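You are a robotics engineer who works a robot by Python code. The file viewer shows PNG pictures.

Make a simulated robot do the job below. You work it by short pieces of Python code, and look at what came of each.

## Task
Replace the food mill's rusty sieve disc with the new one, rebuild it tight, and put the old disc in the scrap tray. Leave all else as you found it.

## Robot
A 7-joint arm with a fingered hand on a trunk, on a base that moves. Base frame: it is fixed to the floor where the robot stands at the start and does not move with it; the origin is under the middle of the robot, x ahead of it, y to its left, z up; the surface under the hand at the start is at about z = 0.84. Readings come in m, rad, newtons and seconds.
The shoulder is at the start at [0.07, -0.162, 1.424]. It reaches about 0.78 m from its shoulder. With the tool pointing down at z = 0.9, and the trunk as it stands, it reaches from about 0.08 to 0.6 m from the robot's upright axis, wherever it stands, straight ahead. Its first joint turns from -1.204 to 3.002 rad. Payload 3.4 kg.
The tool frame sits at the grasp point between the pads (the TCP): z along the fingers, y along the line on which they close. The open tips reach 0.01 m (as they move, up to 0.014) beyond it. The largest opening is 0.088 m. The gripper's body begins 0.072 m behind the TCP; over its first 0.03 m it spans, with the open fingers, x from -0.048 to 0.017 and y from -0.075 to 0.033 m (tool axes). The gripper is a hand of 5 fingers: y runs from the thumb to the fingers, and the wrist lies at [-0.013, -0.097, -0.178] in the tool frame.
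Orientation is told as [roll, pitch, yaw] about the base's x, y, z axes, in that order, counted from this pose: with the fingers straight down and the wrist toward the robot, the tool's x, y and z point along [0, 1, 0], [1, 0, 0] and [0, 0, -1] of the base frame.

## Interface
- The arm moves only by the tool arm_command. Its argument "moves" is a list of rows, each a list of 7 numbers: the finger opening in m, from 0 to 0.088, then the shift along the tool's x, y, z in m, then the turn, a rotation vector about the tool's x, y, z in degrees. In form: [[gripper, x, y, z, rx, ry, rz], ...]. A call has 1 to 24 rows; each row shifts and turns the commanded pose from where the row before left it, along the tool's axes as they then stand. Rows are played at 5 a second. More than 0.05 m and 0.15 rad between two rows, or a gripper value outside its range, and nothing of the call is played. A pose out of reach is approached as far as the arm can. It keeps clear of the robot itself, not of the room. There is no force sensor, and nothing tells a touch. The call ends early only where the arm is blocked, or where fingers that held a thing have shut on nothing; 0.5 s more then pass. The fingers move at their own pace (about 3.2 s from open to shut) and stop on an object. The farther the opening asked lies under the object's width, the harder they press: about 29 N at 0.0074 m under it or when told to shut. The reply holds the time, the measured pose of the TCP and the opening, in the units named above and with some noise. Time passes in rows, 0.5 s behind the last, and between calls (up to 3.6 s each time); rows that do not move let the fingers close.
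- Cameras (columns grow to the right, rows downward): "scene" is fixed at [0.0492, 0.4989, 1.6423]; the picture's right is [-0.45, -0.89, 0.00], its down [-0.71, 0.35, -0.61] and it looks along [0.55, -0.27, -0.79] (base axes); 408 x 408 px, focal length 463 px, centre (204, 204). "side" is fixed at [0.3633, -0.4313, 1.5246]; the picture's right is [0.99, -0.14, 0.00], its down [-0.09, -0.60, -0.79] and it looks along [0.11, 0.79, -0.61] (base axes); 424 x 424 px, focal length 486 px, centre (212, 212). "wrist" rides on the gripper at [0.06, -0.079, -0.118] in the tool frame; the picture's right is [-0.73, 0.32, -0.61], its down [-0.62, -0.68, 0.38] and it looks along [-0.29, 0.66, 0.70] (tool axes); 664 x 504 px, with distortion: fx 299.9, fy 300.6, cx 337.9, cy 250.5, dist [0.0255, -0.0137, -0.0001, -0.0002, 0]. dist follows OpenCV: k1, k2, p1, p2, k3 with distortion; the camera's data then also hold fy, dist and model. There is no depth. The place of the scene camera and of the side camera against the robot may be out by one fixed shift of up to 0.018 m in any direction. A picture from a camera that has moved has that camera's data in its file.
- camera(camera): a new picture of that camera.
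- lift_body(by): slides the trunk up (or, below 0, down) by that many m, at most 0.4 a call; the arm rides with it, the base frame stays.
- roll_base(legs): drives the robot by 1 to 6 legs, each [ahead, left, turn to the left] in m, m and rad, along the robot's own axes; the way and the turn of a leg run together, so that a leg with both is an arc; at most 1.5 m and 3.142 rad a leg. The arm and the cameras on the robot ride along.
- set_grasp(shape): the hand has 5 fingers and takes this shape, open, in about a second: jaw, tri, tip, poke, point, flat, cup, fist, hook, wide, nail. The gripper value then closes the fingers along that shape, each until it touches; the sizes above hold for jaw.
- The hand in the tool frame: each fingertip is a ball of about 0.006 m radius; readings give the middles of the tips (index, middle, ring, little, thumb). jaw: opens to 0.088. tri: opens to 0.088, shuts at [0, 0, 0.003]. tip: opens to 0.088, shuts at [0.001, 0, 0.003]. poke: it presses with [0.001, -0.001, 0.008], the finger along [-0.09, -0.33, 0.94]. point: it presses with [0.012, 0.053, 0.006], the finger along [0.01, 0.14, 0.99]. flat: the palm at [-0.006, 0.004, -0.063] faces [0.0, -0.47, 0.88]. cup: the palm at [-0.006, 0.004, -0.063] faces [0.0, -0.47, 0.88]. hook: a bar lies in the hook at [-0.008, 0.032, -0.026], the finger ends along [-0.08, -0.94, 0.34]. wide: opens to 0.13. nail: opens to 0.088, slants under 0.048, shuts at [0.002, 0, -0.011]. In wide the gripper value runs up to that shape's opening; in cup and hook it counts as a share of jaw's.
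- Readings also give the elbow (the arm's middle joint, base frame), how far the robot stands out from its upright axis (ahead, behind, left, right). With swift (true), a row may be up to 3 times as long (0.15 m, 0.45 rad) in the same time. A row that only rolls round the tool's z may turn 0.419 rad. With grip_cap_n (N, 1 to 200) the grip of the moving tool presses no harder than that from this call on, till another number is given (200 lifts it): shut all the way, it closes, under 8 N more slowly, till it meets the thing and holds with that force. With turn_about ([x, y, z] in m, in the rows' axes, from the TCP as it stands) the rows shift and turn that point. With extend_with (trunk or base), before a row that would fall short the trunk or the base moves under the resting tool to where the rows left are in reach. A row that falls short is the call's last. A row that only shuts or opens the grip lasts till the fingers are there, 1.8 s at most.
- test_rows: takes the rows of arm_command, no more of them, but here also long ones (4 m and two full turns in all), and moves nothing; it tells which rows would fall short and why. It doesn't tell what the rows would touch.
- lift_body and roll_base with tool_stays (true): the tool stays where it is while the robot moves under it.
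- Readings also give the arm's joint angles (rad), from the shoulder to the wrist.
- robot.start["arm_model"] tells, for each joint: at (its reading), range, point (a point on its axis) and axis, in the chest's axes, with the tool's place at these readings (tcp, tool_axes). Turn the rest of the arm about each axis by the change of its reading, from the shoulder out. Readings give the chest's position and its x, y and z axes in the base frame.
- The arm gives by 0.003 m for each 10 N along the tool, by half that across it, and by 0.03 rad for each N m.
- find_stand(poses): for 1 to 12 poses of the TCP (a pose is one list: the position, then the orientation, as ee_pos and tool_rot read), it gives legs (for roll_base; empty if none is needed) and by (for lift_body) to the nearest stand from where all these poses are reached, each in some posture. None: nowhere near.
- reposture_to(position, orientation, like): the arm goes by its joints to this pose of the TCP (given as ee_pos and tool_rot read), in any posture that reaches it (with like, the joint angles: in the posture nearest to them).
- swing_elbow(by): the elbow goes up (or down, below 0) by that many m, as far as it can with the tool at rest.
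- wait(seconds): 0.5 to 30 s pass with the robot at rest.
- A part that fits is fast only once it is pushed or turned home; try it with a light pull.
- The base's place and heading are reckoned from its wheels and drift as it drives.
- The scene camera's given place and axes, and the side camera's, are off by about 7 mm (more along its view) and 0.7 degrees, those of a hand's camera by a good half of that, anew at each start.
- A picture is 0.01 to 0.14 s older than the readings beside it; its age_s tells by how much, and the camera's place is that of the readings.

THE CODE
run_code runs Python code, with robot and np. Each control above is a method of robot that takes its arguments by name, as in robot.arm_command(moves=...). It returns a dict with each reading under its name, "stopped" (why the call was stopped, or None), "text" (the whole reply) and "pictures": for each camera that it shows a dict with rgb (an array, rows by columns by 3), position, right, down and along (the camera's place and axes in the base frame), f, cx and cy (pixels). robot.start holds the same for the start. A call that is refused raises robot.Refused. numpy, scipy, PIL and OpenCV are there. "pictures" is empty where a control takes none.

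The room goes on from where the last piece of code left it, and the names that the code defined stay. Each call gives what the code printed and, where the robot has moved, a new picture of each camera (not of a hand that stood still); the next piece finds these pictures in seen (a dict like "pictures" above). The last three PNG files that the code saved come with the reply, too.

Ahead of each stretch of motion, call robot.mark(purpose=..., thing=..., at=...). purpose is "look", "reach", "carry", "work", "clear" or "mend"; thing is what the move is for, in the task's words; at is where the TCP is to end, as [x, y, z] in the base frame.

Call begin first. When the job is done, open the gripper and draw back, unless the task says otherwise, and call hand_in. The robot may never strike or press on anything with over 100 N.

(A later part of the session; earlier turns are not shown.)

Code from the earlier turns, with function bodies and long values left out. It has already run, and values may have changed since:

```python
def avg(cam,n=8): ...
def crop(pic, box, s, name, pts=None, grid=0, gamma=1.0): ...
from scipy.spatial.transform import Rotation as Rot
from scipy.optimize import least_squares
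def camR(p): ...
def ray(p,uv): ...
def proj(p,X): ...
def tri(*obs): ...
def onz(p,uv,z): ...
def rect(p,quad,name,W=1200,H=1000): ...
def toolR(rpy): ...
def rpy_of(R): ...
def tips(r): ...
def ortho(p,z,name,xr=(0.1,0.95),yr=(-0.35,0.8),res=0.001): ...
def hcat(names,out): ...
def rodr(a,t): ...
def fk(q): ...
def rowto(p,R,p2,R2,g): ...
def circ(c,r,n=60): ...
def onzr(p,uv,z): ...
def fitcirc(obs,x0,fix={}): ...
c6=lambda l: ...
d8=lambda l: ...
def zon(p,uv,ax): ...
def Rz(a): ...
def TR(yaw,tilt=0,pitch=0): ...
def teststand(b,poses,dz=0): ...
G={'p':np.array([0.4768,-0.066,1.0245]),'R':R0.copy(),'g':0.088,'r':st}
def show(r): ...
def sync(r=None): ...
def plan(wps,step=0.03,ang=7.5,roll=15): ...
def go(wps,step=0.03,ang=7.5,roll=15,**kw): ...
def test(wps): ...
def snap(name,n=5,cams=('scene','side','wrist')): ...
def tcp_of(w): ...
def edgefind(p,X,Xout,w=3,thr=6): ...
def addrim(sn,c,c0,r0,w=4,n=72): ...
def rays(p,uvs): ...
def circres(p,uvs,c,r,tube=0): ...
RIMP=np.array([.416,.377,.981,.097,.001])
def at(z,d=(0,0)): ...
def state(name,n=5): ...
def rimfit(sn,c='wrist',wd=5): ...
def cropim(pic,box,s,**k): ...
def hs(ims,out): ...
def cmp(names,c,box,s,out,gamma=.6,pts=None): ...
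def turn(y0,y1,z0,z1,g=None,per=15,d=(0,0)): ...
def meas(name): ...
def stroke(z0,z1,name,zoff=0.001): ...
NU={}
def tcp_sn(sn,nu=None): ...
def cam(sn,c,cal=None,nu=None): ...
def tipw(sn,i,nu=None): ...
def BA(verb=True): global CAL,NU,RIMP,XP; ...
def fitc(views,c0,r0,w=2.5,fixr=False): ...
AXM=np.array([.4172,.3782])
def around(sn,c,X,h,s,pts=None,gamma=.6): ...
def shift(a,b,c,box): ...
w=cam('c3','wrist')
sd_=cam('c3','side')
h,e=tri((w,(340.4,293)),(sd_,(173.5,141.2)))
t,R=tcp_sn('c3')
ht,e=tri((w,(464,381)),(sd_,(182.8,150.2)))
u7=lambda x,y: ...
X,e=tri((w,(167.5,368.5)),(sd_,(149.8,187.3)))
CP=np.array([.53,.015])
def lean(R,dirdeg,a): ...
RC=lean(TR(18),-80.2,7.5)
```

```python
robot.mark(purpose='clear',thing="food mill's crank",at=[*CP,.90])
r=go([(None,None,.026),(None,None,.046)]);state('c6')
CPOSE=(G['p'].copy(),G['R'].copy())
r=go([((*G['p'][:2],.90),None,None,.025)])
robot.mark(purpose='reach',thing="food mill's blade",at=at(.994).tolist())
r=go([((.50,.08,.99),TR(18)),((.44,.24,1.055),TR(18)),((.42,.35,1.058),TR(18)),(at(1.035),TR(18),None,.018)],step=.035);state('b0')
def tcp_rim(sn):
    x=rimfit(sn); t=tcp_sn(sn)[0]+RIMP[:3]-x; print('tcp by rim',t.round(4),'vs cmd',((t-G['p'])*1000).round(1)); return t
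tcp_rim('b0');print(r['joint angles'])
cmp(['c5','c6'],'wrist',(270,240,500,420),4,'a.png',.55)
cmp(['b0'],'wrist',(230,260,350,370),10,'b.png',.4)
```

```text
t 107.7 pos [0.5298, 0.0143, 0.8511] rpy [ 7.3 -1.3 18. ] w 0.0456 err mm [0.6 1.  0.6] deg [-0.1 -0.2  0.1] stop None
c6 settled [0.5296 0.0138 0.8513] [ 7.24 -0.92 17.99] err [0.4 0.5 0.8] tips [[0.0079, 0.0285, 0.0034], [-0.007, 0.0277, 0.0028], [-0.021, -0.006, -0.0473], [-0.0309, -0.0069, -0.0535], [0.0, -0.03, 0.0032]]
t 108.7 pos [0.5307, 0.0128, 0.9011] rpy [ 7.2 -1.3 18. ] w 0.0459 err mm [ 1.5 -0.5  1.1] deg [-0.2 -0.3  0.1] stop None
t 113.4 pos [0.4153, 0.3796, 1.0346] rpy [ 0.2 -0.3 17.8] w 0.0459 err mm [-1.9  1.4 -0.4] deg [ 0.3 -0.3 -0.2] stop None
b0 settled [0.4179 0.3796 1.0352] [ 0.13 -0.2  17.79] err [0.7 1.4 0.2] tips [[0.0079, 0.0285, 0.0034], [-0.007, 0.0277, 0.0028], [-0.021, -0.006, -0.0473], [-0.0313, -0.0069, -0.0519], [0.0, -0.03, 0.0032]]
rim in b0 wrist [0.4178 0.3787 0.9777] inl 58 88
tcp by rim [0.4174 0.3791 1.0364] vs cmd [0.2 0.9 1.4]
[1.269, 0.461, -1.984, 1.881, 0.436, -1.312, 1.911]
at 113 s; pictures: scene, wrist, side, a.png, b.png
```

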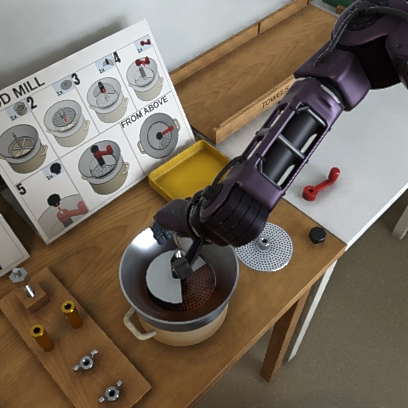

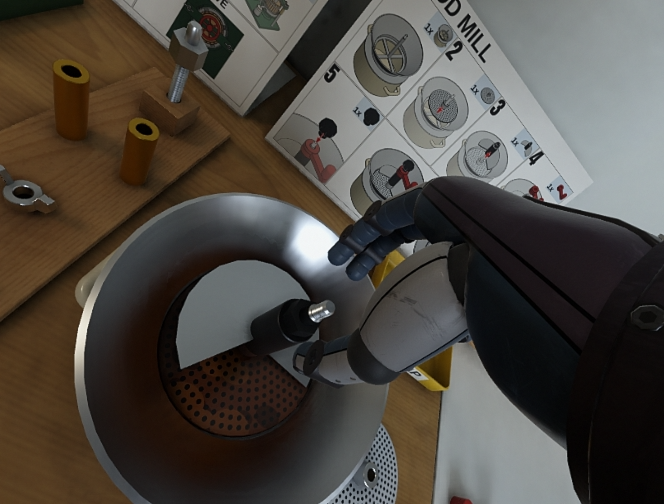

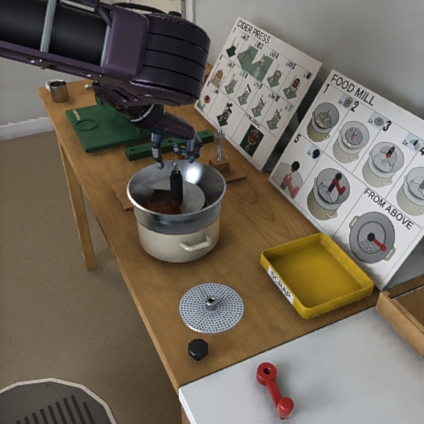

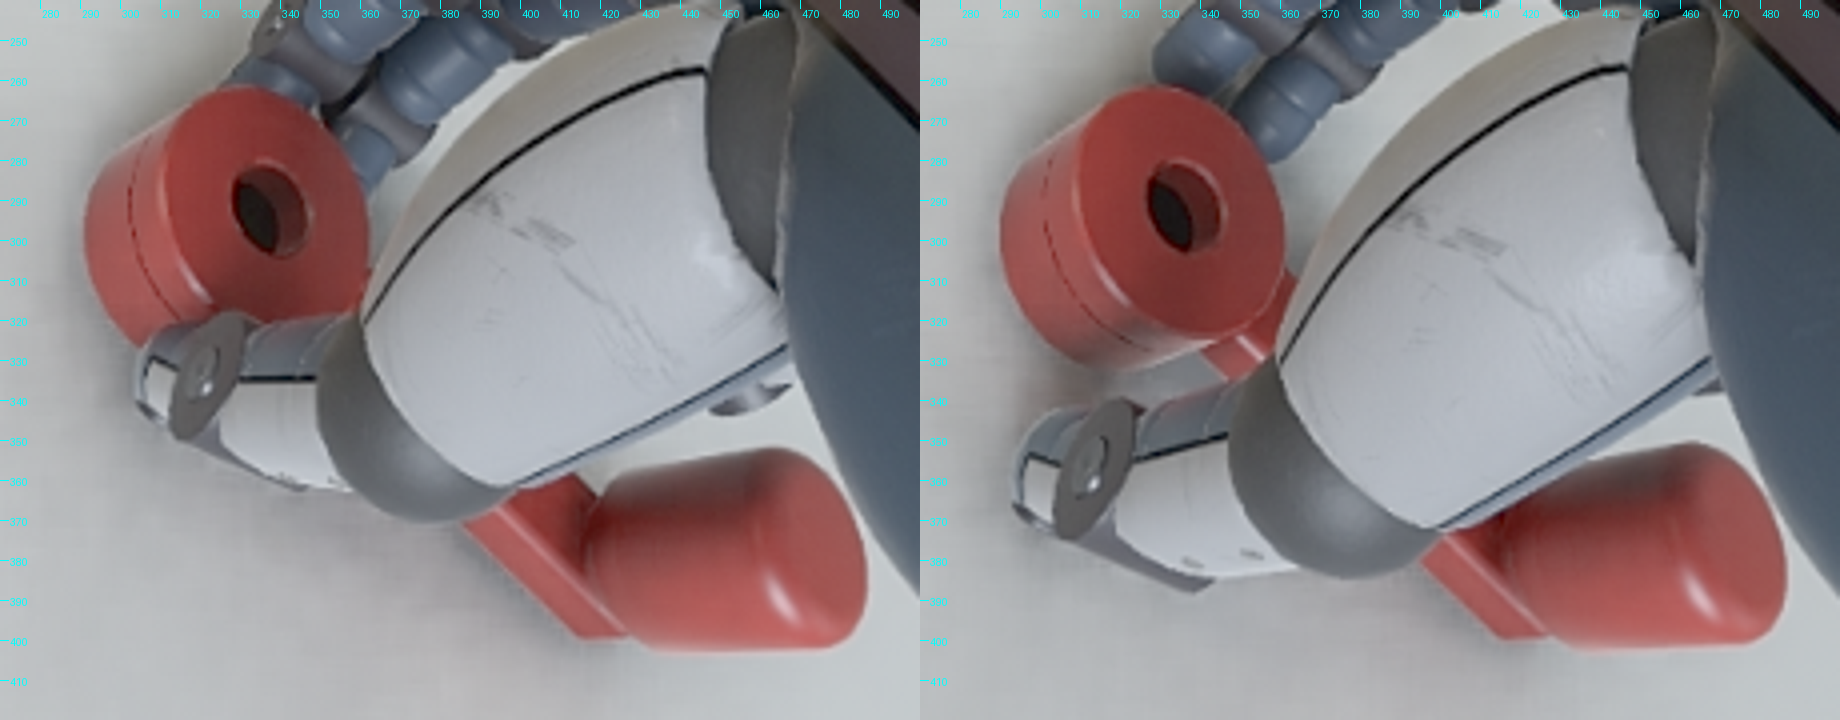

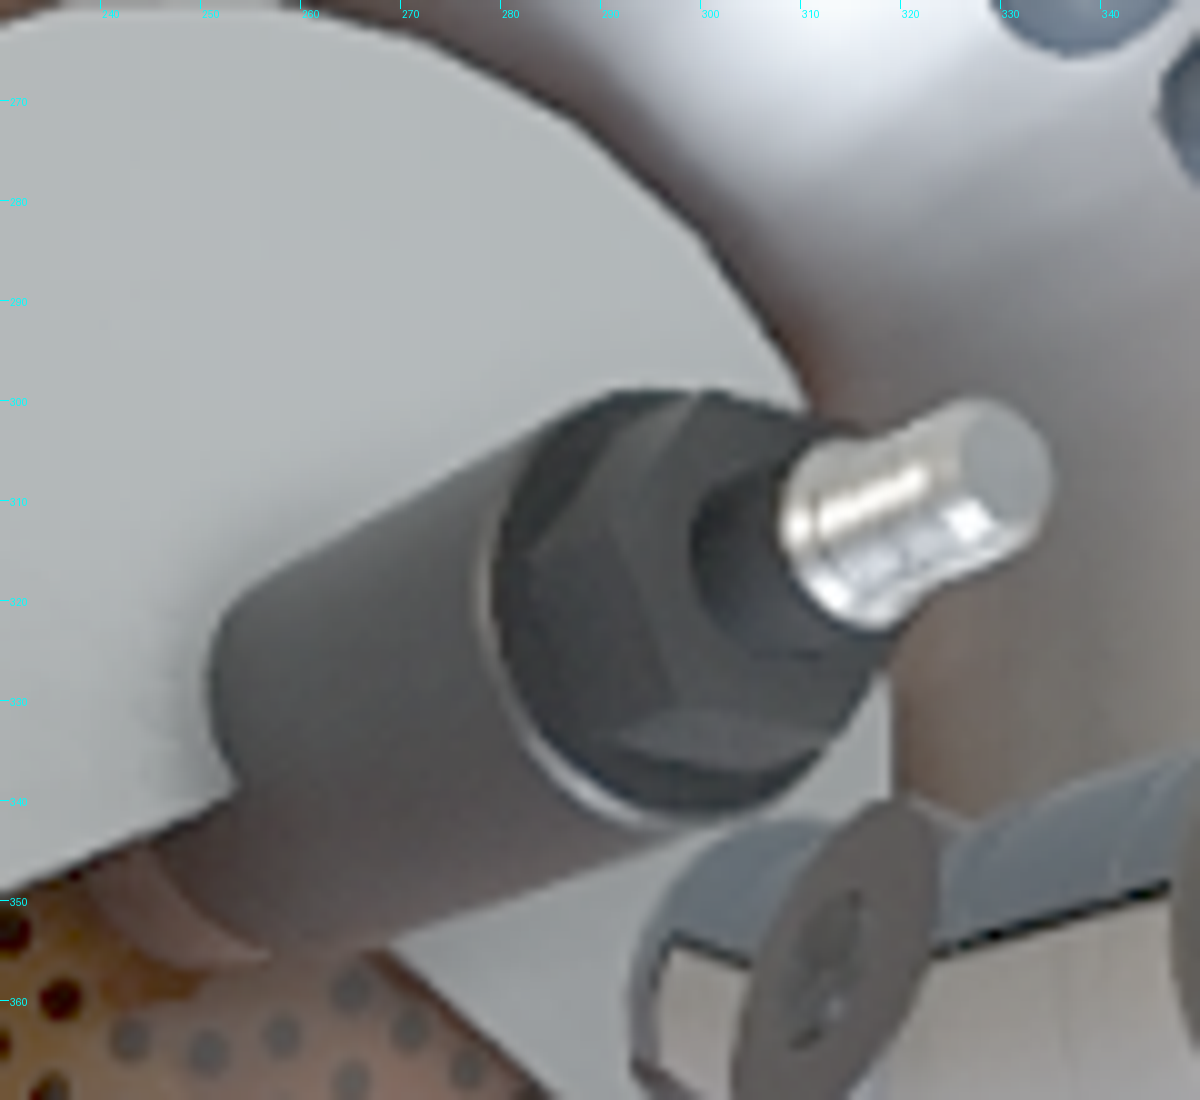

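```python
NU['b0']=np.r_[RIMP[:3]-rimfit('b0'),0,0,0]
w=cam('b0','wrist');u10=lambda x,y:(230+x/10,260+y/10)
hv=[u10(*q) for q in [(702,392),(603,490),(675,708),(828,742)]]
def hexf(x): return (proj(w,[at(x[0],x[3:5])+x[1]*np.array([np.cos(x[2]+k*np.pi/3),np.sin(x[2]+k*np.pi/3),0]) for k in range(4)])-hv).ravel().tolist()+list(x[3:5]/.0007)
s=least_squares(hexf,[1.011,.011,1,0,0],x_scale=.001);print('hex',s.x,np.degrees(s.x[2]),s.fun.round(1))
print('post top',zon(w,u10(1003,462),AXM),onz(w,u10(1003,462),1.031))
X=onzr(w,(181.5,369.5),.966);print('high tip',X,np.degrees(np.arctan2(X[1]-AXM[1],X[0]-AXM[0])))
G['p']=G['p']+[-.0003,0,.0005]; G['R']=Rot.from_rotvec(np.radians([.15,-.2,-.1])).as_matrix()@G['R']
r=go([(at(.993),TR(18),.04,.014),(None,None,.010)]);state('b1');tcp_rim('b1')
robot.mark(purpose='work',thing="food mill's blade (draw off the post)",at=at(1.09).tolist())
r=go([(at(1.008),None,None,.005)]);state('b2');tcp_rim('b2')
cmp(['b1','b2'],'wrist',(230,210,420,400),5,'a.png',.5)
cmp(['b0','b1','b2'],'side',(140,150,210,220),9,'b.png',.55)
```

```text
rim in b0 wrist [0.4178 0.3787 0.9777] inl 58 88
hex [1.00979463e+00 1.05805217e-02 1.16617398e+00 1.20981323e-04
 3.60124047e-04] 66.81684713116915 [ 0.7 -1.   0.2  2.1 -0.9 -0.9  0.1  0.2  0.2  0.5]
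post top 1.032 [0.4181 0.378  1.031 ]
high tip [0.36457045 0.39751775 0.966     ] 159.84426926028328
t 115.7 pos [0.4155, 0.3783, 0.9926] rpy [-0.3  0.1 17.8] w 0.0171 err mm [-1.7  0.1 -0.4] deg [-0.3  0.  -0.2] stop None
b1 settled [0.4167 0.3774 0.9927] [-0.31  0.18 17.88] err [-0.5 -0.8 -0.3] tips [[0.0084, 0.0151, 0.003], [-0.0122, 0.0116, 0.0024], [-0.021, -0.0055, -0.049], [-0.0306, -0.0062, -0.0559], [0.0, -0.0146, 0.0015]]
rim in b1 wrist [0.4181 0.3774 0.9787] inl 53 85
tcp by rim [0.4158 0.3782 0.9929] vs cmd [-1.4  0.  -0.1]
t 116.9 pos [0.4163, 0.3786, 1.0069] rpy [-0.3  0.1 17.8] w 0.0157 err mm [-0.9  0.4 -1.1] deg [-0.3  0.  -0.2] stop None
b2 settled [0.4164 0.3774 1.007 ] [-0.34  0.21 17.85] err [-0.8 -0.8 -1. ] tips [[0.0084, 0.0151, 0.003], [-0.0081, 0.0145, 0.0024], [-0.0205, -0.0044, -0.0552], [-0.0306, -0.0041, -0.0595], [-0.0009, -0.0148, 0.0019]]
rim in b2 wrist [0.4167 0.3781 0.978 ] inl 61 88
tcp by rim [0.4169 0.3775 1.0078] vs cmd [-0.3 -0.7 -0.2]
at 117 s; pictures: scene, wrist, side, a.png, b.png
```

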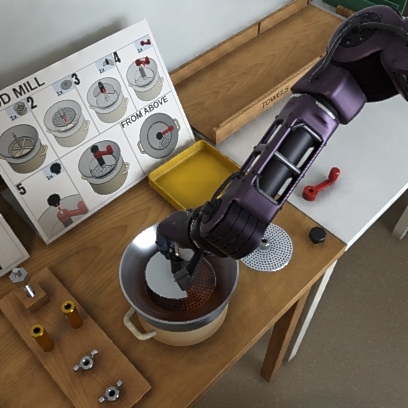

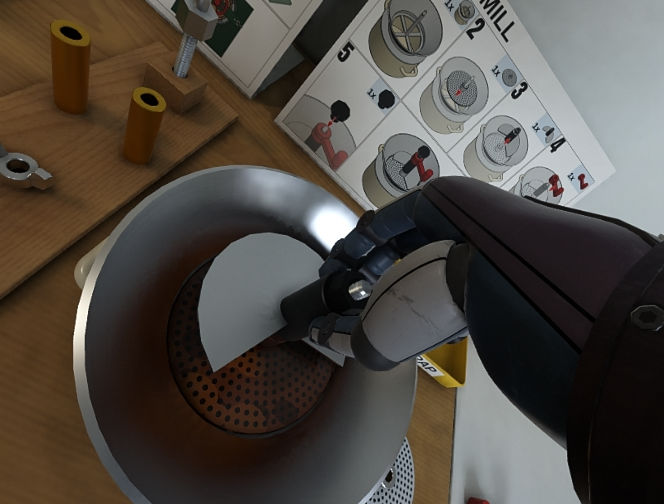

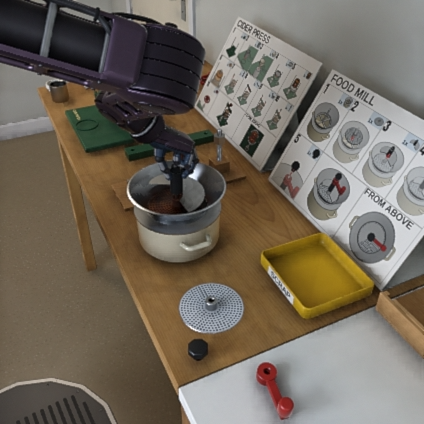

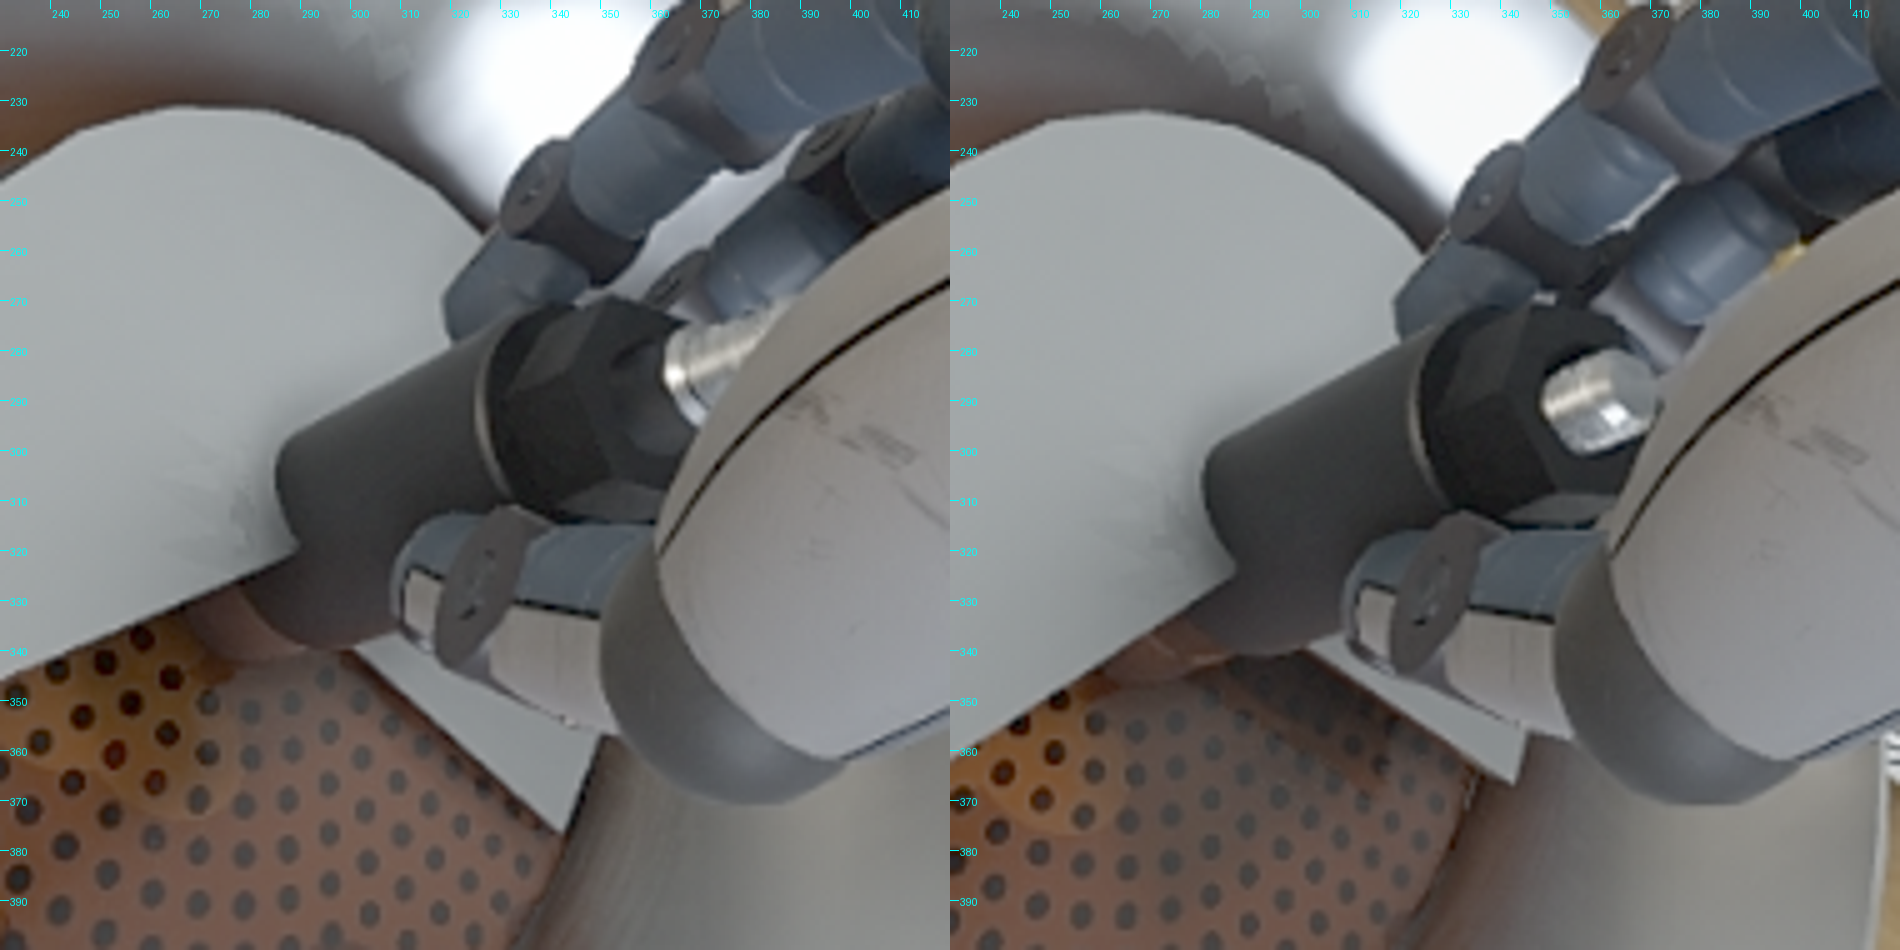

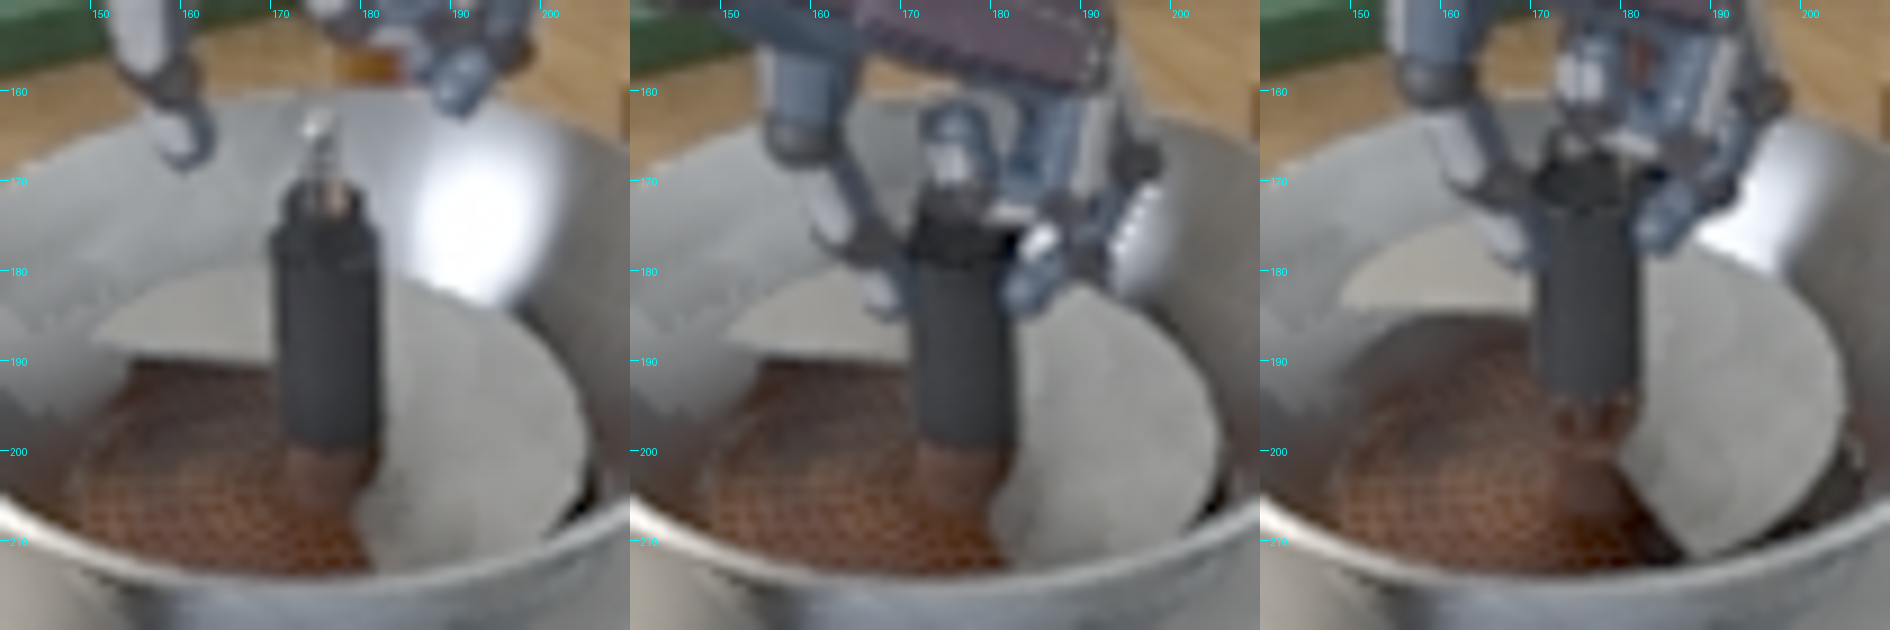

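```python
r=go([(at(1.078),None,None,.01),(at(1.105),None,None,.027)]);state('b3');tcp_rim('b3')
from scipy.spatial import ConvexHull
def blade(n=17):
    th=np.radians(np.linspace(0,240,n)); z=-.017+.030*np.linspace(0,1,n)
    o=np.stack([.057*np.cos(th),.057*np.sin(th),z],1); i=np.stack([.012*np.cos(th),.012*np.sin(th),z],1)
    return np.vstack([o,i,circ([0,0,0],.012,16),circ([0,0,.048],.012,16),circ([0,0,.057],.0106,6)@Rz(30).T])
B=blade();H=ConvexHull(B)
for fb in (.3,.5,.75):
    com=fb*np.array([.0163*np.cos(2.094),.0163*np.sin(2.094),-.002])+(1-fb)*np.array([0,0,.027])
    for sx,eq in zip(H.simplices,H.equations):
        n=eq[:3];dd=-(n@com+eq[3]);q=com+dd*n;A=B[sx];l=np.linalg.lstsq(np.vstack([A.T,np.ones(3)]),np.r_[q,1],rcond=None)[0]
        if l.min()>-.15: print(fb,sx,'tilt',np.degrees(np.arccos(-n[2])).round(1),'dir',np.degrees(np.arctan2(n[1],n[0])).round(0),'h',dd.round(4),l.round(2))
cmp(['b3'],'wrist',(170,210,420,400),5,'a.png',.5)
cmp(['b3'],'side',(130,100,220,220),9,'b.png',.55)
```

```text
t 119.0 pos [0.4173, 0.3799, 1.1041] rpy [-0.2  0.1 17.8] w 0.0166 err mm [ 0.1  1.7 -0.9] deg [-0.2  0.1 -0.2] stop None
b3 settled [0.4183 0.3807 1.1051] [-0.25  0.2  17.74] err [1.1 2.5 0.1] tips [[0.0084, 0.0151, 0.003], [-0.0081, 0.0145, 0.0024], [-0.022, -0.0042, -0.0546], [-0.0306, -0.0041, -0.0595], [0.0, -0.0132, 0.0022]]
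rim in b3 wrist [0.4175 0.3784 0.9811] inl 47 87
tcp by rim [0.4181 0.3805 1.1028] vs cmd [ 0.9  2.3 -2.2]
0.3 [17 16  0] tilt 31.3 dir -90.0 h 0.0324 [ 0.84  0.25 -0.09]
0.3 [71 66  0] tilt 122.9 dir -0.0 h 0.0308 [-0.05  0.75  0.3 ]
0.3 [71 16  0] tilt 107.6 dir -54.0 h 0.0255 [0.47 0.26 0.26]
0.3 [ 2  3 66] tilt 123.4 dir 33.0 h 0.03 [-0.09  0.41  0.67]
0.3 [69 68 12] tilt 132.9 dir 180.0 h 0.0313 [-0.07  0.73  0.34]
0.3 [11 17 12] tilt 18.6 dir -166.0 h 0.0293 [0.13 0.66 0.22]
0.3 [11 68 12] tilt 131.2 dir 166.0 h 0.0306 [ 0.42  0.66 -0.08]
0.3 [ 8 67 68] tilt 129.0 dir 120.0 h 0.0277 [0.36 0.32 0.32]
0.3 [13 17 12] tilt 20.2 dir -152.0 h 0.0294 [0.03 0.66 0.31]
0.3 [13 14 17] tilt 22.0 dir -139.0 h 0.0297 [ 0.46 -0.14  0.67]
0.3 [ 4 67 66] tilt 125.7 dir 60.0 h 0.0281 [ 0.34  0.73 -0.07]
0.3 [ 1 66  0] tilt 122.7 dir 3.0 h 0.0307 [0.12 0.7  0.18]
0.3 [ 1  2 66] tilt 122.8 dir 18.0 h 0.0306 [0.04 0.28 0.69]
0.3 [70 69 16] tilt 137.4 dir -120.0 h 0.0364 [-0.04  0.76  0.27]
0.3 [10 11 17] tilt 17.2 dir -178.0 h 0.0295 [-0.07  0.41  0.66]
0.3 [10 11 68] tilt 130.0 dir 151.0 h 0.0298 [ 0.48 -0.13  0.65]
0.3 [ 7 67  6] tilt 126.5 dir 92.0 h 0.028 [0.22 0.64 0.13]
0.3 [ 7  8 67] tilt 127.6 dir 107.0 h 0.0279 [0.11 0.25 0.64]
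0.3 [ 5 67  6] tilt 125.8 dir 77.0 h 0.0281 [0.17 0.65 0.17]
0.3 [ 5  4 67] tilt 125.6 dir 62.0 h 0.028 [0.11 0.23 0.66]
0.3 [70 67 68] tilt 180.0 dir -0.0 h 0.0387 [0.23 0.5  0.27]
0.5 [71 16  0] tilt 107.6 dir -54.0 h 0.0304 [0.4  0.29 0.3 ]
0.5 [11 17 12] tilt 18.6 dir -166.0 h 0.0236 [ 0.35  0.65 -0.  ]
0.5 [ 8 67 68] tilt 129.0 dir 120.0 h 0.0288 [0.45 0.28 0.28]
0.5 [ 1 66  0] tilt 122.7 dir 3.0 h 0.0351 [0.35 0.65 0.01]
0.5 [ 1  2 66] tilt 122.8 dir 18.0 h 0.0343 [-0.14  0.51  0.63]
0.5 [10  9 17] tilt 15.9 dir 169.0 h 0.0237 [ 0.48 -0.13  0.65]
0.5 [10 11 17] tilt 17.2 dir -178.0 h 0.0235 [0.12 0.23 0.65]
0.5 [ 7 67  6] tilt 126.5 dir 92.0 h 0.0292 [0.34 0.56 0.11]
0.5 [ 7  8 67] tilt 127.6 dir 107.0 h 0.0289 [0.15 0.3  0.55]
0.5 [ 5 67  6] tilt 125.8 dir 77.0 h 0.0296 [0.08 0.57 0.35]
0.5 [ 5  4 67] tilt 125.6 dir 62.0 h 0.03 [0.34 0.08 0.58]
0.5 [70 67 68] tilt 180.0 dir -0.0 h 0.0445 [0.06 0.5  0.44]
0.75 [71 16  0] tilt 107.6 dir -54.0 h 0.0364 [0.32 0.32 0.36]
0.75 [ 8 67 68] tilt 129.0 dir 120.0 h 0.0302 [0.55 0.22 0.22]
0.75 [ 8  9 68] tilt 128.9 dir 122.0 h 0.0303 [ 0.67 -0.12  0.45]
0.75 [10  9 17] tilt 15.9 dir 169.0 h 0.016 [0.31 0.07 0.63]
0.75 [10 11 17] tilt 17.2 dir -178.0 h 0.016 [0.36 0.01 0.63]
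0.75 [ 7 67  6] tilt 126.5 dir 92.0 h 0.0306 [0.48 0.45 0.07]
0.75 [ 7  8 67] tilt 127.6 dir 107.0 h 0.0302 [0.21 0.35 0.44]
0.75 [ 5 67  6] tilt 125.8 dir 77.0 h 0.0314 [-0.03  0.47  0.57]
0.75 [ 5  4 67] tilt 125.6 dir 62.0 h 0.0324 [ 0.61 -0.1   0.49]
at 119 s; pictures: scene, wrist, side, a.png, b.png
```

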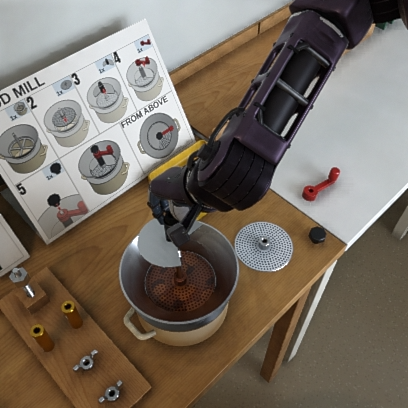

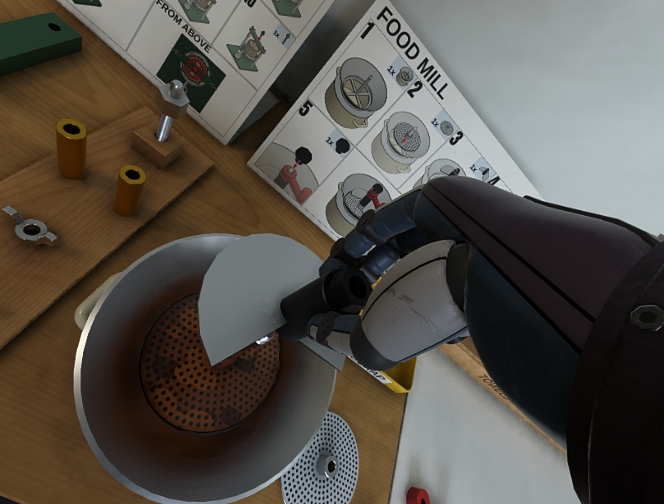

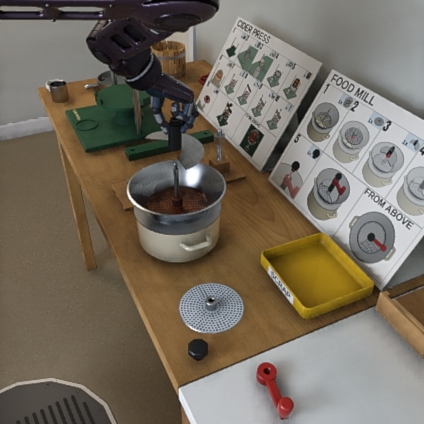

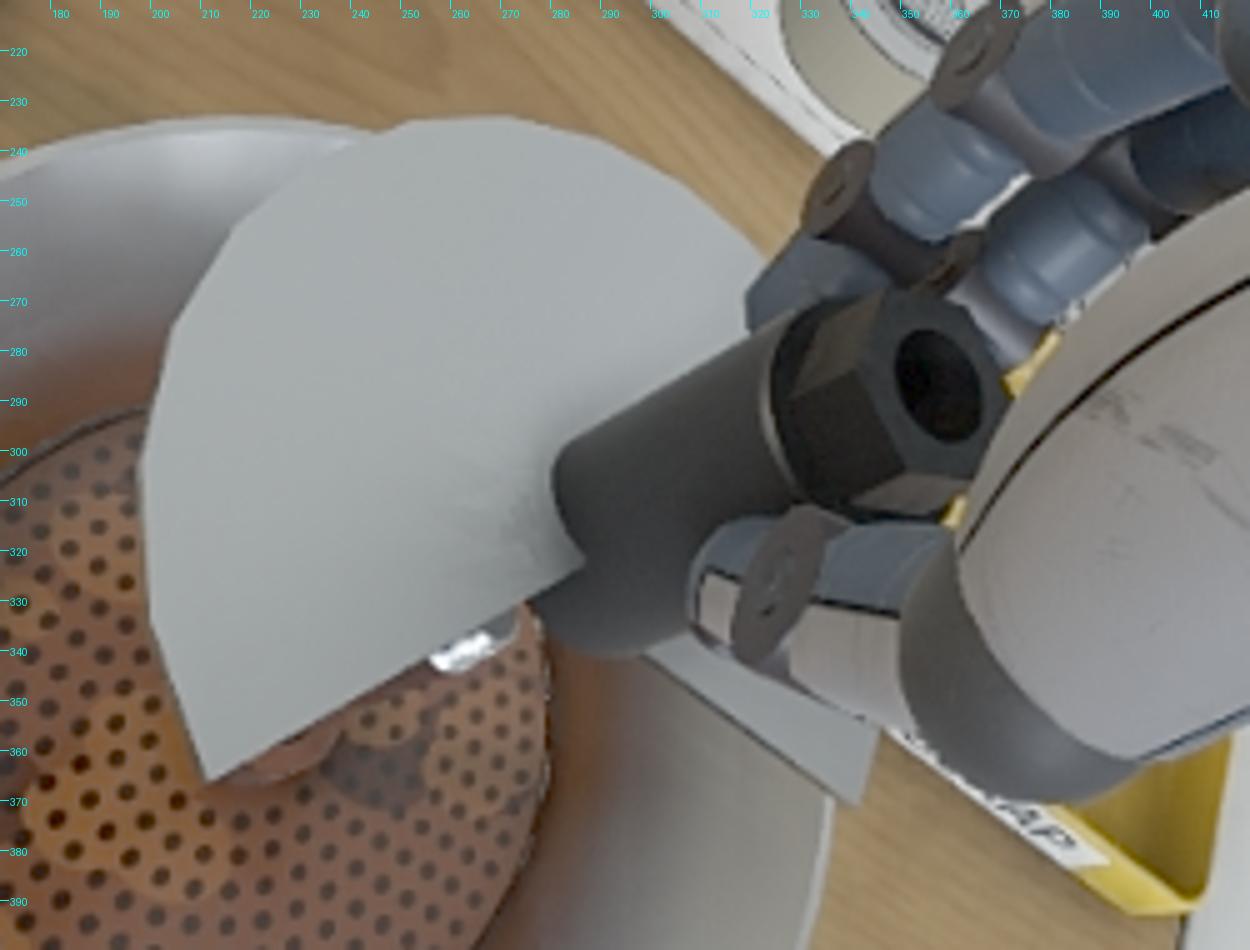

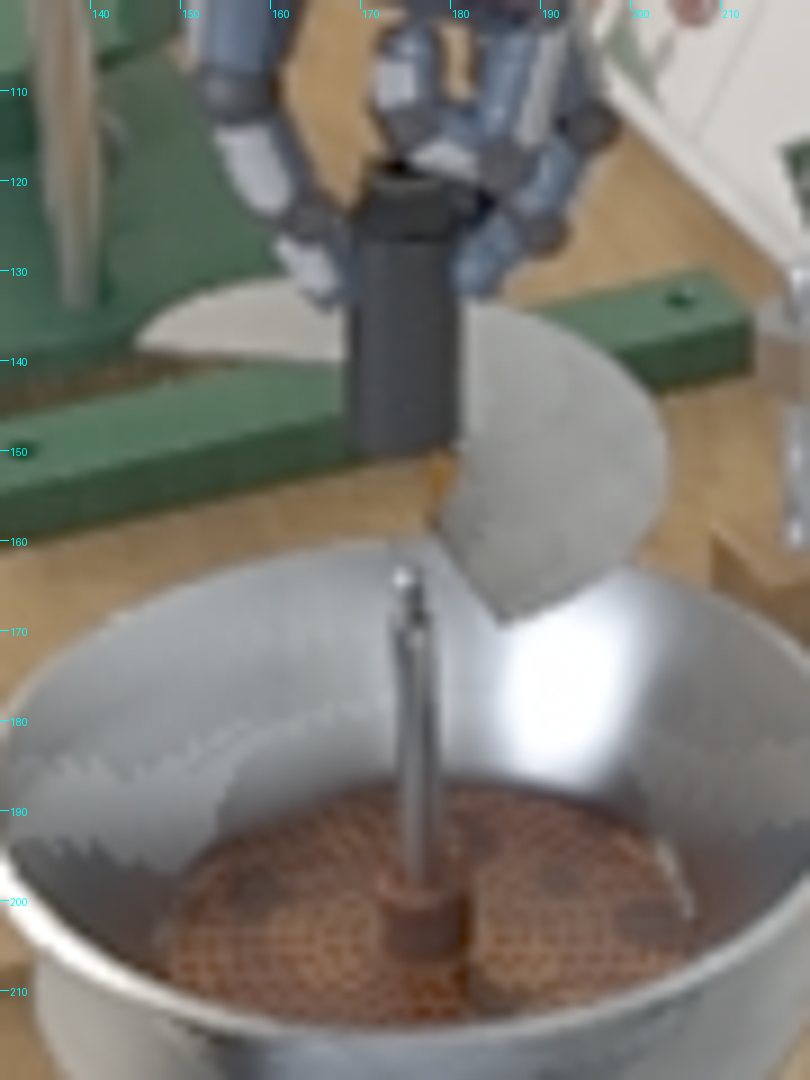

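```python
NU['b3']=np.r_[(RIMP[:3]-rimfit('b3'))*.5,0,0,0]
w,sd_,sc=cam('b3','wrist'),cam('b3','side'),cam('b3','scene')
hi=tri((w,(211.3,366.3)),(sd_,(145,138.3)));lo=tri((w,(341.6,371)),(sd_,(186,169.7)));print(hi,lo)
BM={'hi':[.057*np.cos(4.189),.057*np.sin(4.189),.013],'hii':[.012*np.cos(4.189),.012*np.sin(4.189),.013],'lo':[.057,0,-.0165],'loi':[.012,0,-.0165],'top':[0,0,.057],'bot':[0,0,0]}
def posefit(model,obs,t0,Rg,extra=None):
    def f(x):
        R=Rot.from_rotvec(x[3:]).as_matrix()@Rg
        e=[(proj(p,x[:3]+R@np.array(model[k]))[0]-u)/(.7 if 'dist' in p else .5) for p,k,u in obs]
        if extra: e.append(extra(x[:3],R))
        return np.concatenate(e)
    s=least_squares(f,np.r_[t0,0,0,0],x_scale=.001); R=Rot.from_rotvec(s.x[3:]).as_matrix()@Rg
    print('pose',s.x[:3].round(4),'yaw',np.degrees(np.arctan2(R[1,0],R[0,0])).round(1),'axis tilt xy deg',np.degrees(np.arcsin(R[:2,2])).round(1),'res',s.fun[:2*len(obs)].round(1)); return s.x[:3],R
bt,bR=posefit(BM,[(w,'hi',(211.3,366.3)),(sd_,'hi',(145,138.3)),(w,'lo',(341.6,371)),(sd_,'lo',(186,169.7)),(sd_,'loi',(177.7,158.8)),(w,'top',(357.7,287)),(w,'hii',(286.7,323))],at(1.064),Rz(-72))
t,R=tcp_sn('b3');BIN=(R.T@(bt-t),R.T@bR);print(BIN[0])
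tc=[tri((cam('start','scene'),a),(cam('start','side'),b)) for a,b in [((149.5,176),(322,233.5)),((202,140),(374.5,284)),((248,176),(301,310)),((194,215.5),(261.5,253))]]
print(tc);TC=np.mean([x[0] for x in tc],0);print(TC)
BP=np.array([.635,-.01])
RB=lean(TR(18),108,17)
for dz in (.08,.13,.17):
    print(dz)
    test([((.5,.15,1.07),None),((*BP,1.04),RB),((*BP,.89+dz),RB),(at(1.1+dz),TR(18,25)),(at(.945+dz),None),(at(1.1+dz),None),((*TC[:2],.95+dz),None),((*TC[:2],.855+dz),None)])
```

```text
rim in b3 wrist [0.4175 0.3784 0.9811] inl 47 87
(array([0.3636, 0.395 , 1.0797]), [0.0002, 0.0002]) (array([0.4334, 0.3285, 1.0468]), [0.0003, 0.0003])
pose [0.4181 0.3822 1.0631] yaw -73.0 axis tilt xy deg [ 3.5 -0.1] res [-0.8  1.1  0.1  0.2 -0.7  1.   0.9  1.4 -0.7 -1.1 -1.1 -0.   2.8 -2.4]
[0.00173967 0.00061957 0.04083052]
[(array([0.7122, 0.3204, 0.8722]), [0.0009, 0.0009]), (array([0.7625, 0.1673, 0.8717]), [0.0, 0.0]), (array([0.6133, 0.1262, 0.8717]), [0.0029, 0.0029]), (array([0.5737, 0.2789, 0.8705]), [0.0002, 0.0002])]
[0.665425 0.2232   0.871525]
0.08
would fall short: row 21 (row 21: the arm is stretched; short by 0.043 m and 0.0 rad; the last pose is in reach with the trunk moved by -0.15 m; with extend_with the robot looks for a place from which the rows are in reach)
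0.13
every row is in reach
0.17
every row is in reach
at 119 s; pictures: scene, wrist, side
```

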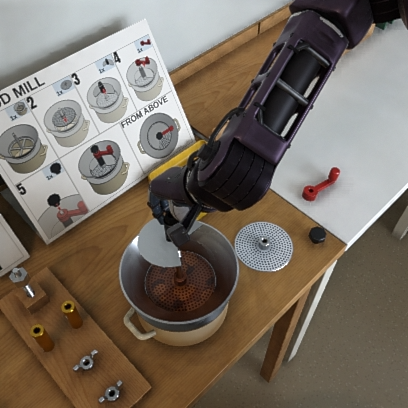

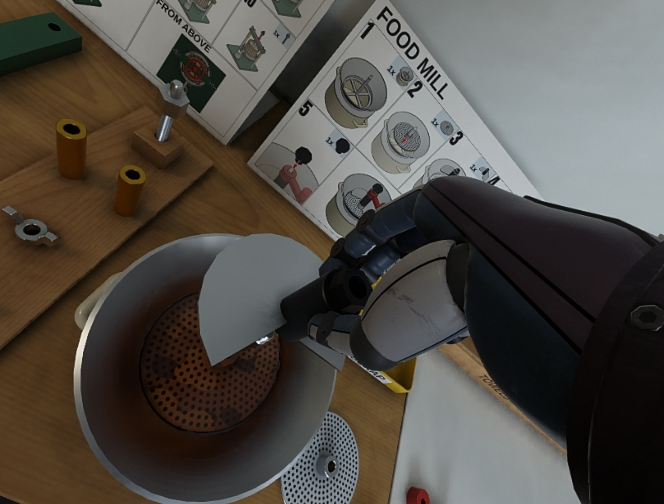

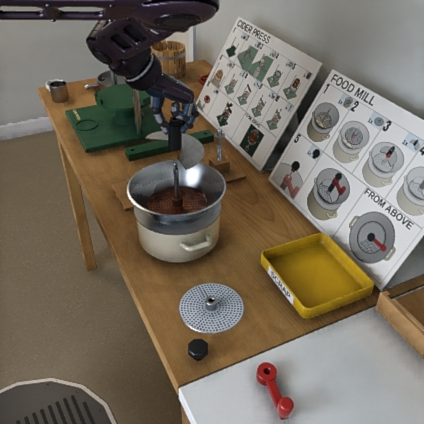

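```python
def oncyl(p,uv,r):
    o,d=ray(p,uv); a=d[:2]@d[:2]; b=(o[:2]-AXM)@d[:2]; c=(o[:2]-AXM)@(o[:2]-AXM)-r*r; X=o+d*(-b-np.sqrt(b*b-a*c))/a; return X[2].round(4),np.degrees(np.arctan2(X[1]-AXM[1],X[0]-AXM[0])).round(1)
print(oncyl(cam('b0','wrist'),(254,338.5),.012),oncyl(cam('c3','wrist'),(210+162/7,240+725/7),.012),oncyl(cam('start','scene'),(182,277.7),.012))
Rrest=lean(Rz(-73),107,17); RB=Rrest@BIN[1].T
zlow=(B@Rrest.T)[:,2].min(); tB=np.array([*BP,.8395-zlow])-RB@BIN[0]; print(zlow,tB,np.degrees(rpy_of(RB)))
robot.mark(purpose='carry',thing="food mill's blade",at=tB.tolist())
r=go([((.47,.28,1.105),None),(tB+[0,0,.165],RB)],step=.032)
r=robot.lift_body(by=-.14);G['p'][2]-=.14;show(r);state('b4');print(r['text'])
pts=tcp_sn('b4')[0]+(BIN[0]+B@BIN[1].T)@tcp_sn('b4')[1].T
cmp(['b4'],'wrist',(170,210,420,400),5,'a.png',.5,pts=pts)
hs([around('b4',c,[*BP,.89],45,9,pts) for c in ('side','scene')],'b.png')
```

```text
(np.float64(0.964), np.float64(156.6)) (np.float64(0.9593), np.float64(156.7)) (np.float64(0.9646), np.float64(173.4))
-0.0127589421244109 [ 6.29048407e-01 -9.95482347e-05  8.91464826e-01] [-18.46167708  -2.7330854   18.55442614]
t 122.6 pos [0.6302, 0.0025, 1.0561] rpy [-18.8  -2.5  18.7] w 0.0157 err mm [ 1.2  2.6 -0.4] deg [-0.4  0.1  0.1] stop None
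t 124.9 pos [0.6303, 0.0005, 0.9183] rpy [-18.6  -2.8  18.7] w 0.0157 err mm [1.3 0.6 1.8] deg [-0.1 -0.1  0.1] stop None
b4 settled [ 6.304e-01 -5.000e-04  9.188e-01] [-18.79  -2.5   18.59] err [ 1.4 -0.4  2.3] tips [[0.0094, 0.015, 0.0025], [-0.0065, 0.0144, 0.0034], [-0.022, -0.0042, -0.0546], [-0.0306, -0.0041, -0.0595], [0.0018, -0.0151, 0.0025]]
time: 124.9
ee_pos: [0.6303, 0.0005, 0.9183]
tool_rot: [-0.325, -0.049, 0.326]
width: 0.0157
shape: tri
fingertips: [[0.0094, 0.015, 0.0025], [-0.0065, 0.0144, 0.0034], [-0.022, -0.0042, -0.0546], [-0.0306, -0.0041, -0.0595], [0.0018, -0.0151, 0.0025]]
joint angles: [1.431, 1.194, -2.122, 1.45, 0.517, -0.548, 1.112]
elbow: [0.3383, -0.0925, 1.252]
trunk travel left (down, up): [-0.771, 0.169]
robot x, y, heading: [-0.0241, 0.2243, 0.416]
stands out: [0.553, 0.261, 0.261, 0.507]
chest position: [-0.0235, 0.2247, 1.2858]
chest axes: [[0.9141, 0.4056, -0.0005], [-0.4056, 0.9141, 0.0024], [0.0015, -0.002, 1.0]]
at 125 s; pictures: scene, wrist, side, a.png, b.png
```

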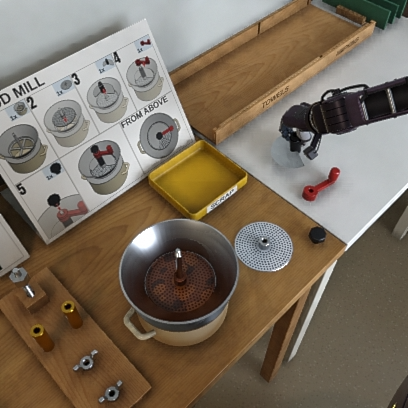

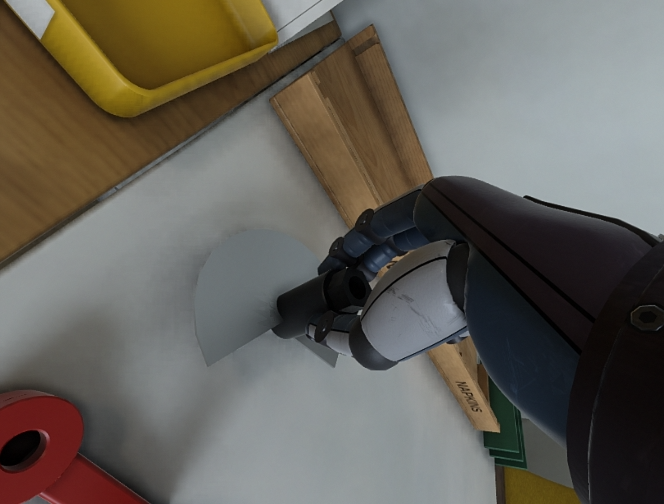

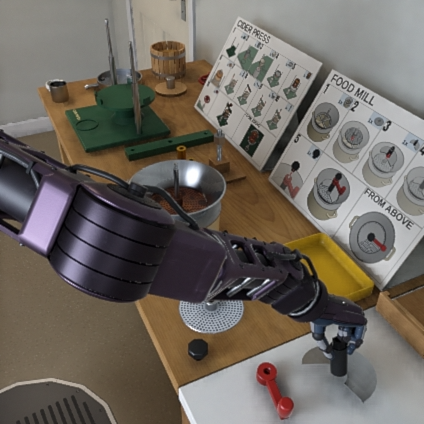

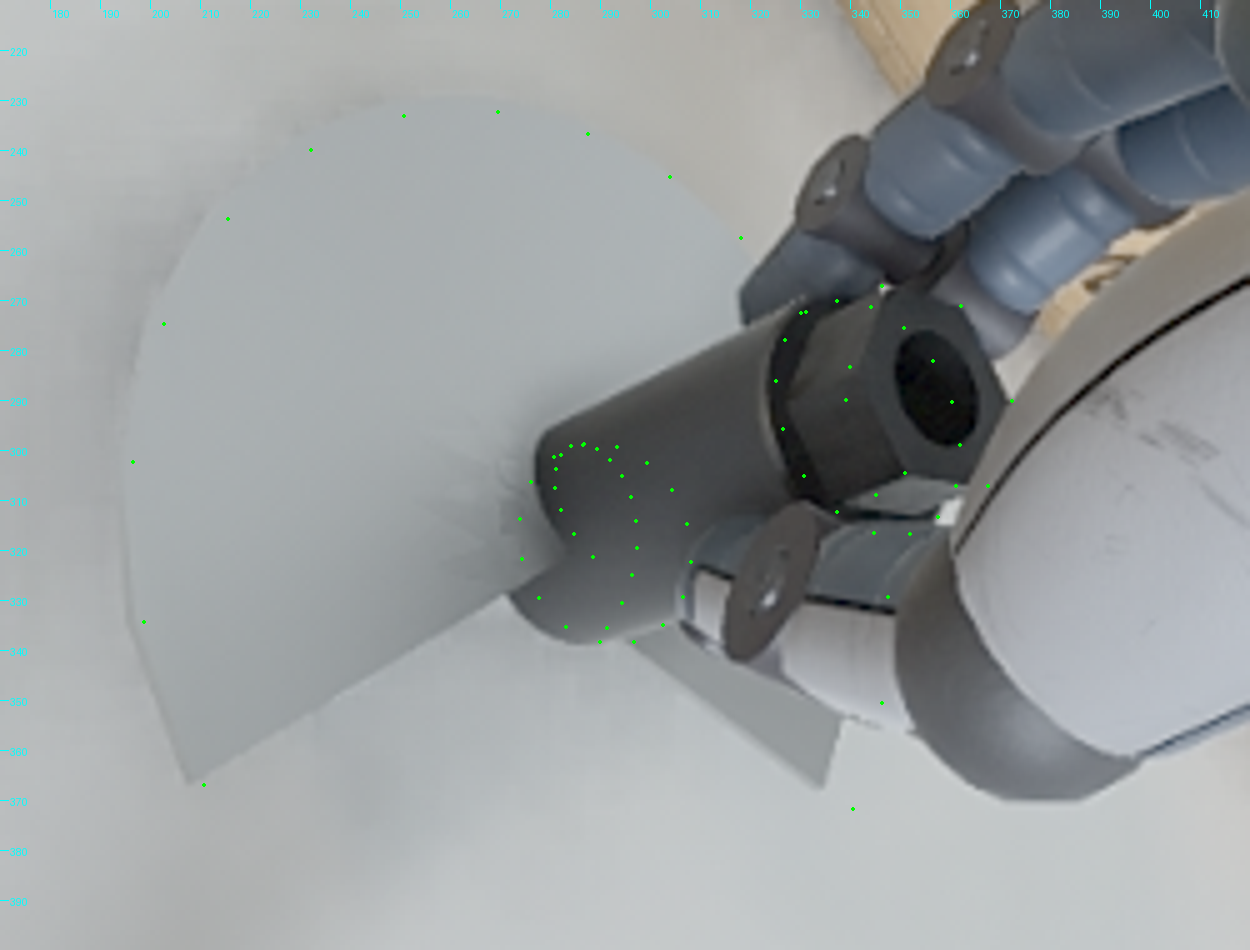

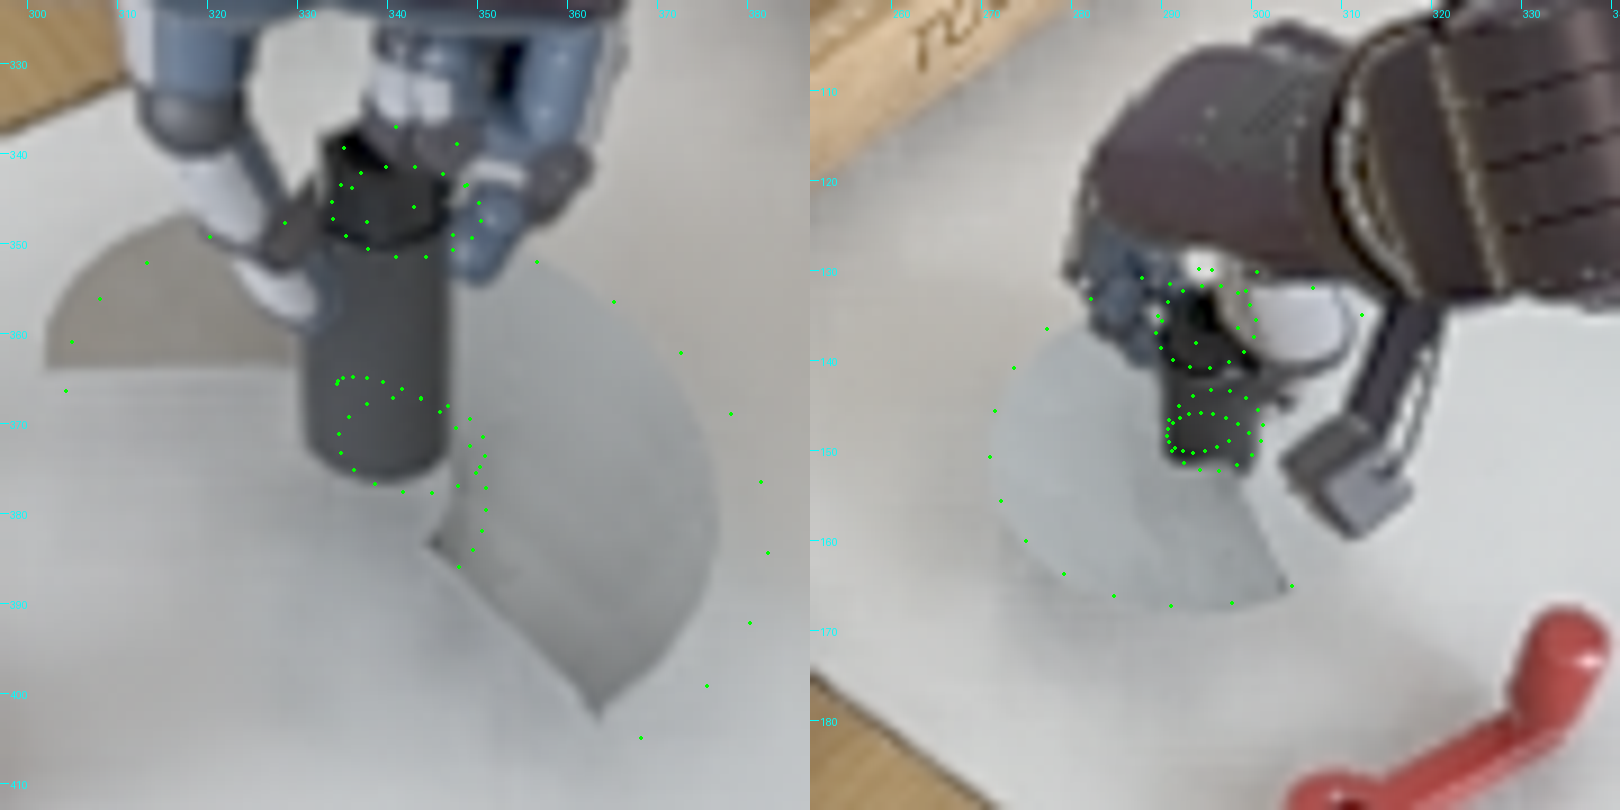

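```python
G['p']=meas('b4')
r=go([((*G['p'][:2],.898),lean(RB,107,2),None,.01),((*G['p'][:2],.8905),None,None,.0025)]);state('b5')
cmp(['b4','b5'],'wrist',(180,210,400,400),4,'a.png',.7)
hs([around('b5',c,[*BP,.87],45,9) for c in ('side','scene')],'b.png')
```

```text
t 126.5 pos [0.6302, 0.0018, 0.8912] rpy [-20.4  -2.6  18.7] w 0.0158 err mm [-0.2  1.8  0.7] deg [0.  0.1 0. ] stop None
b5 settled [0.6318 0.0015 0.8934] [-20.57  -2.35  18.65] err [1.5 1.5 2.9] tips [[0.0094, 0.015, 0.0025], [-0.0066, 0.0141, 0.0028], [-0.022, -0.0042, -0.0546], [-0.0306, -0.0041, -0.0595], [0.0018, -0.0151, 0.0025]]
at 127 s; pictures: scene, wrist, side, a.png, b.png
```

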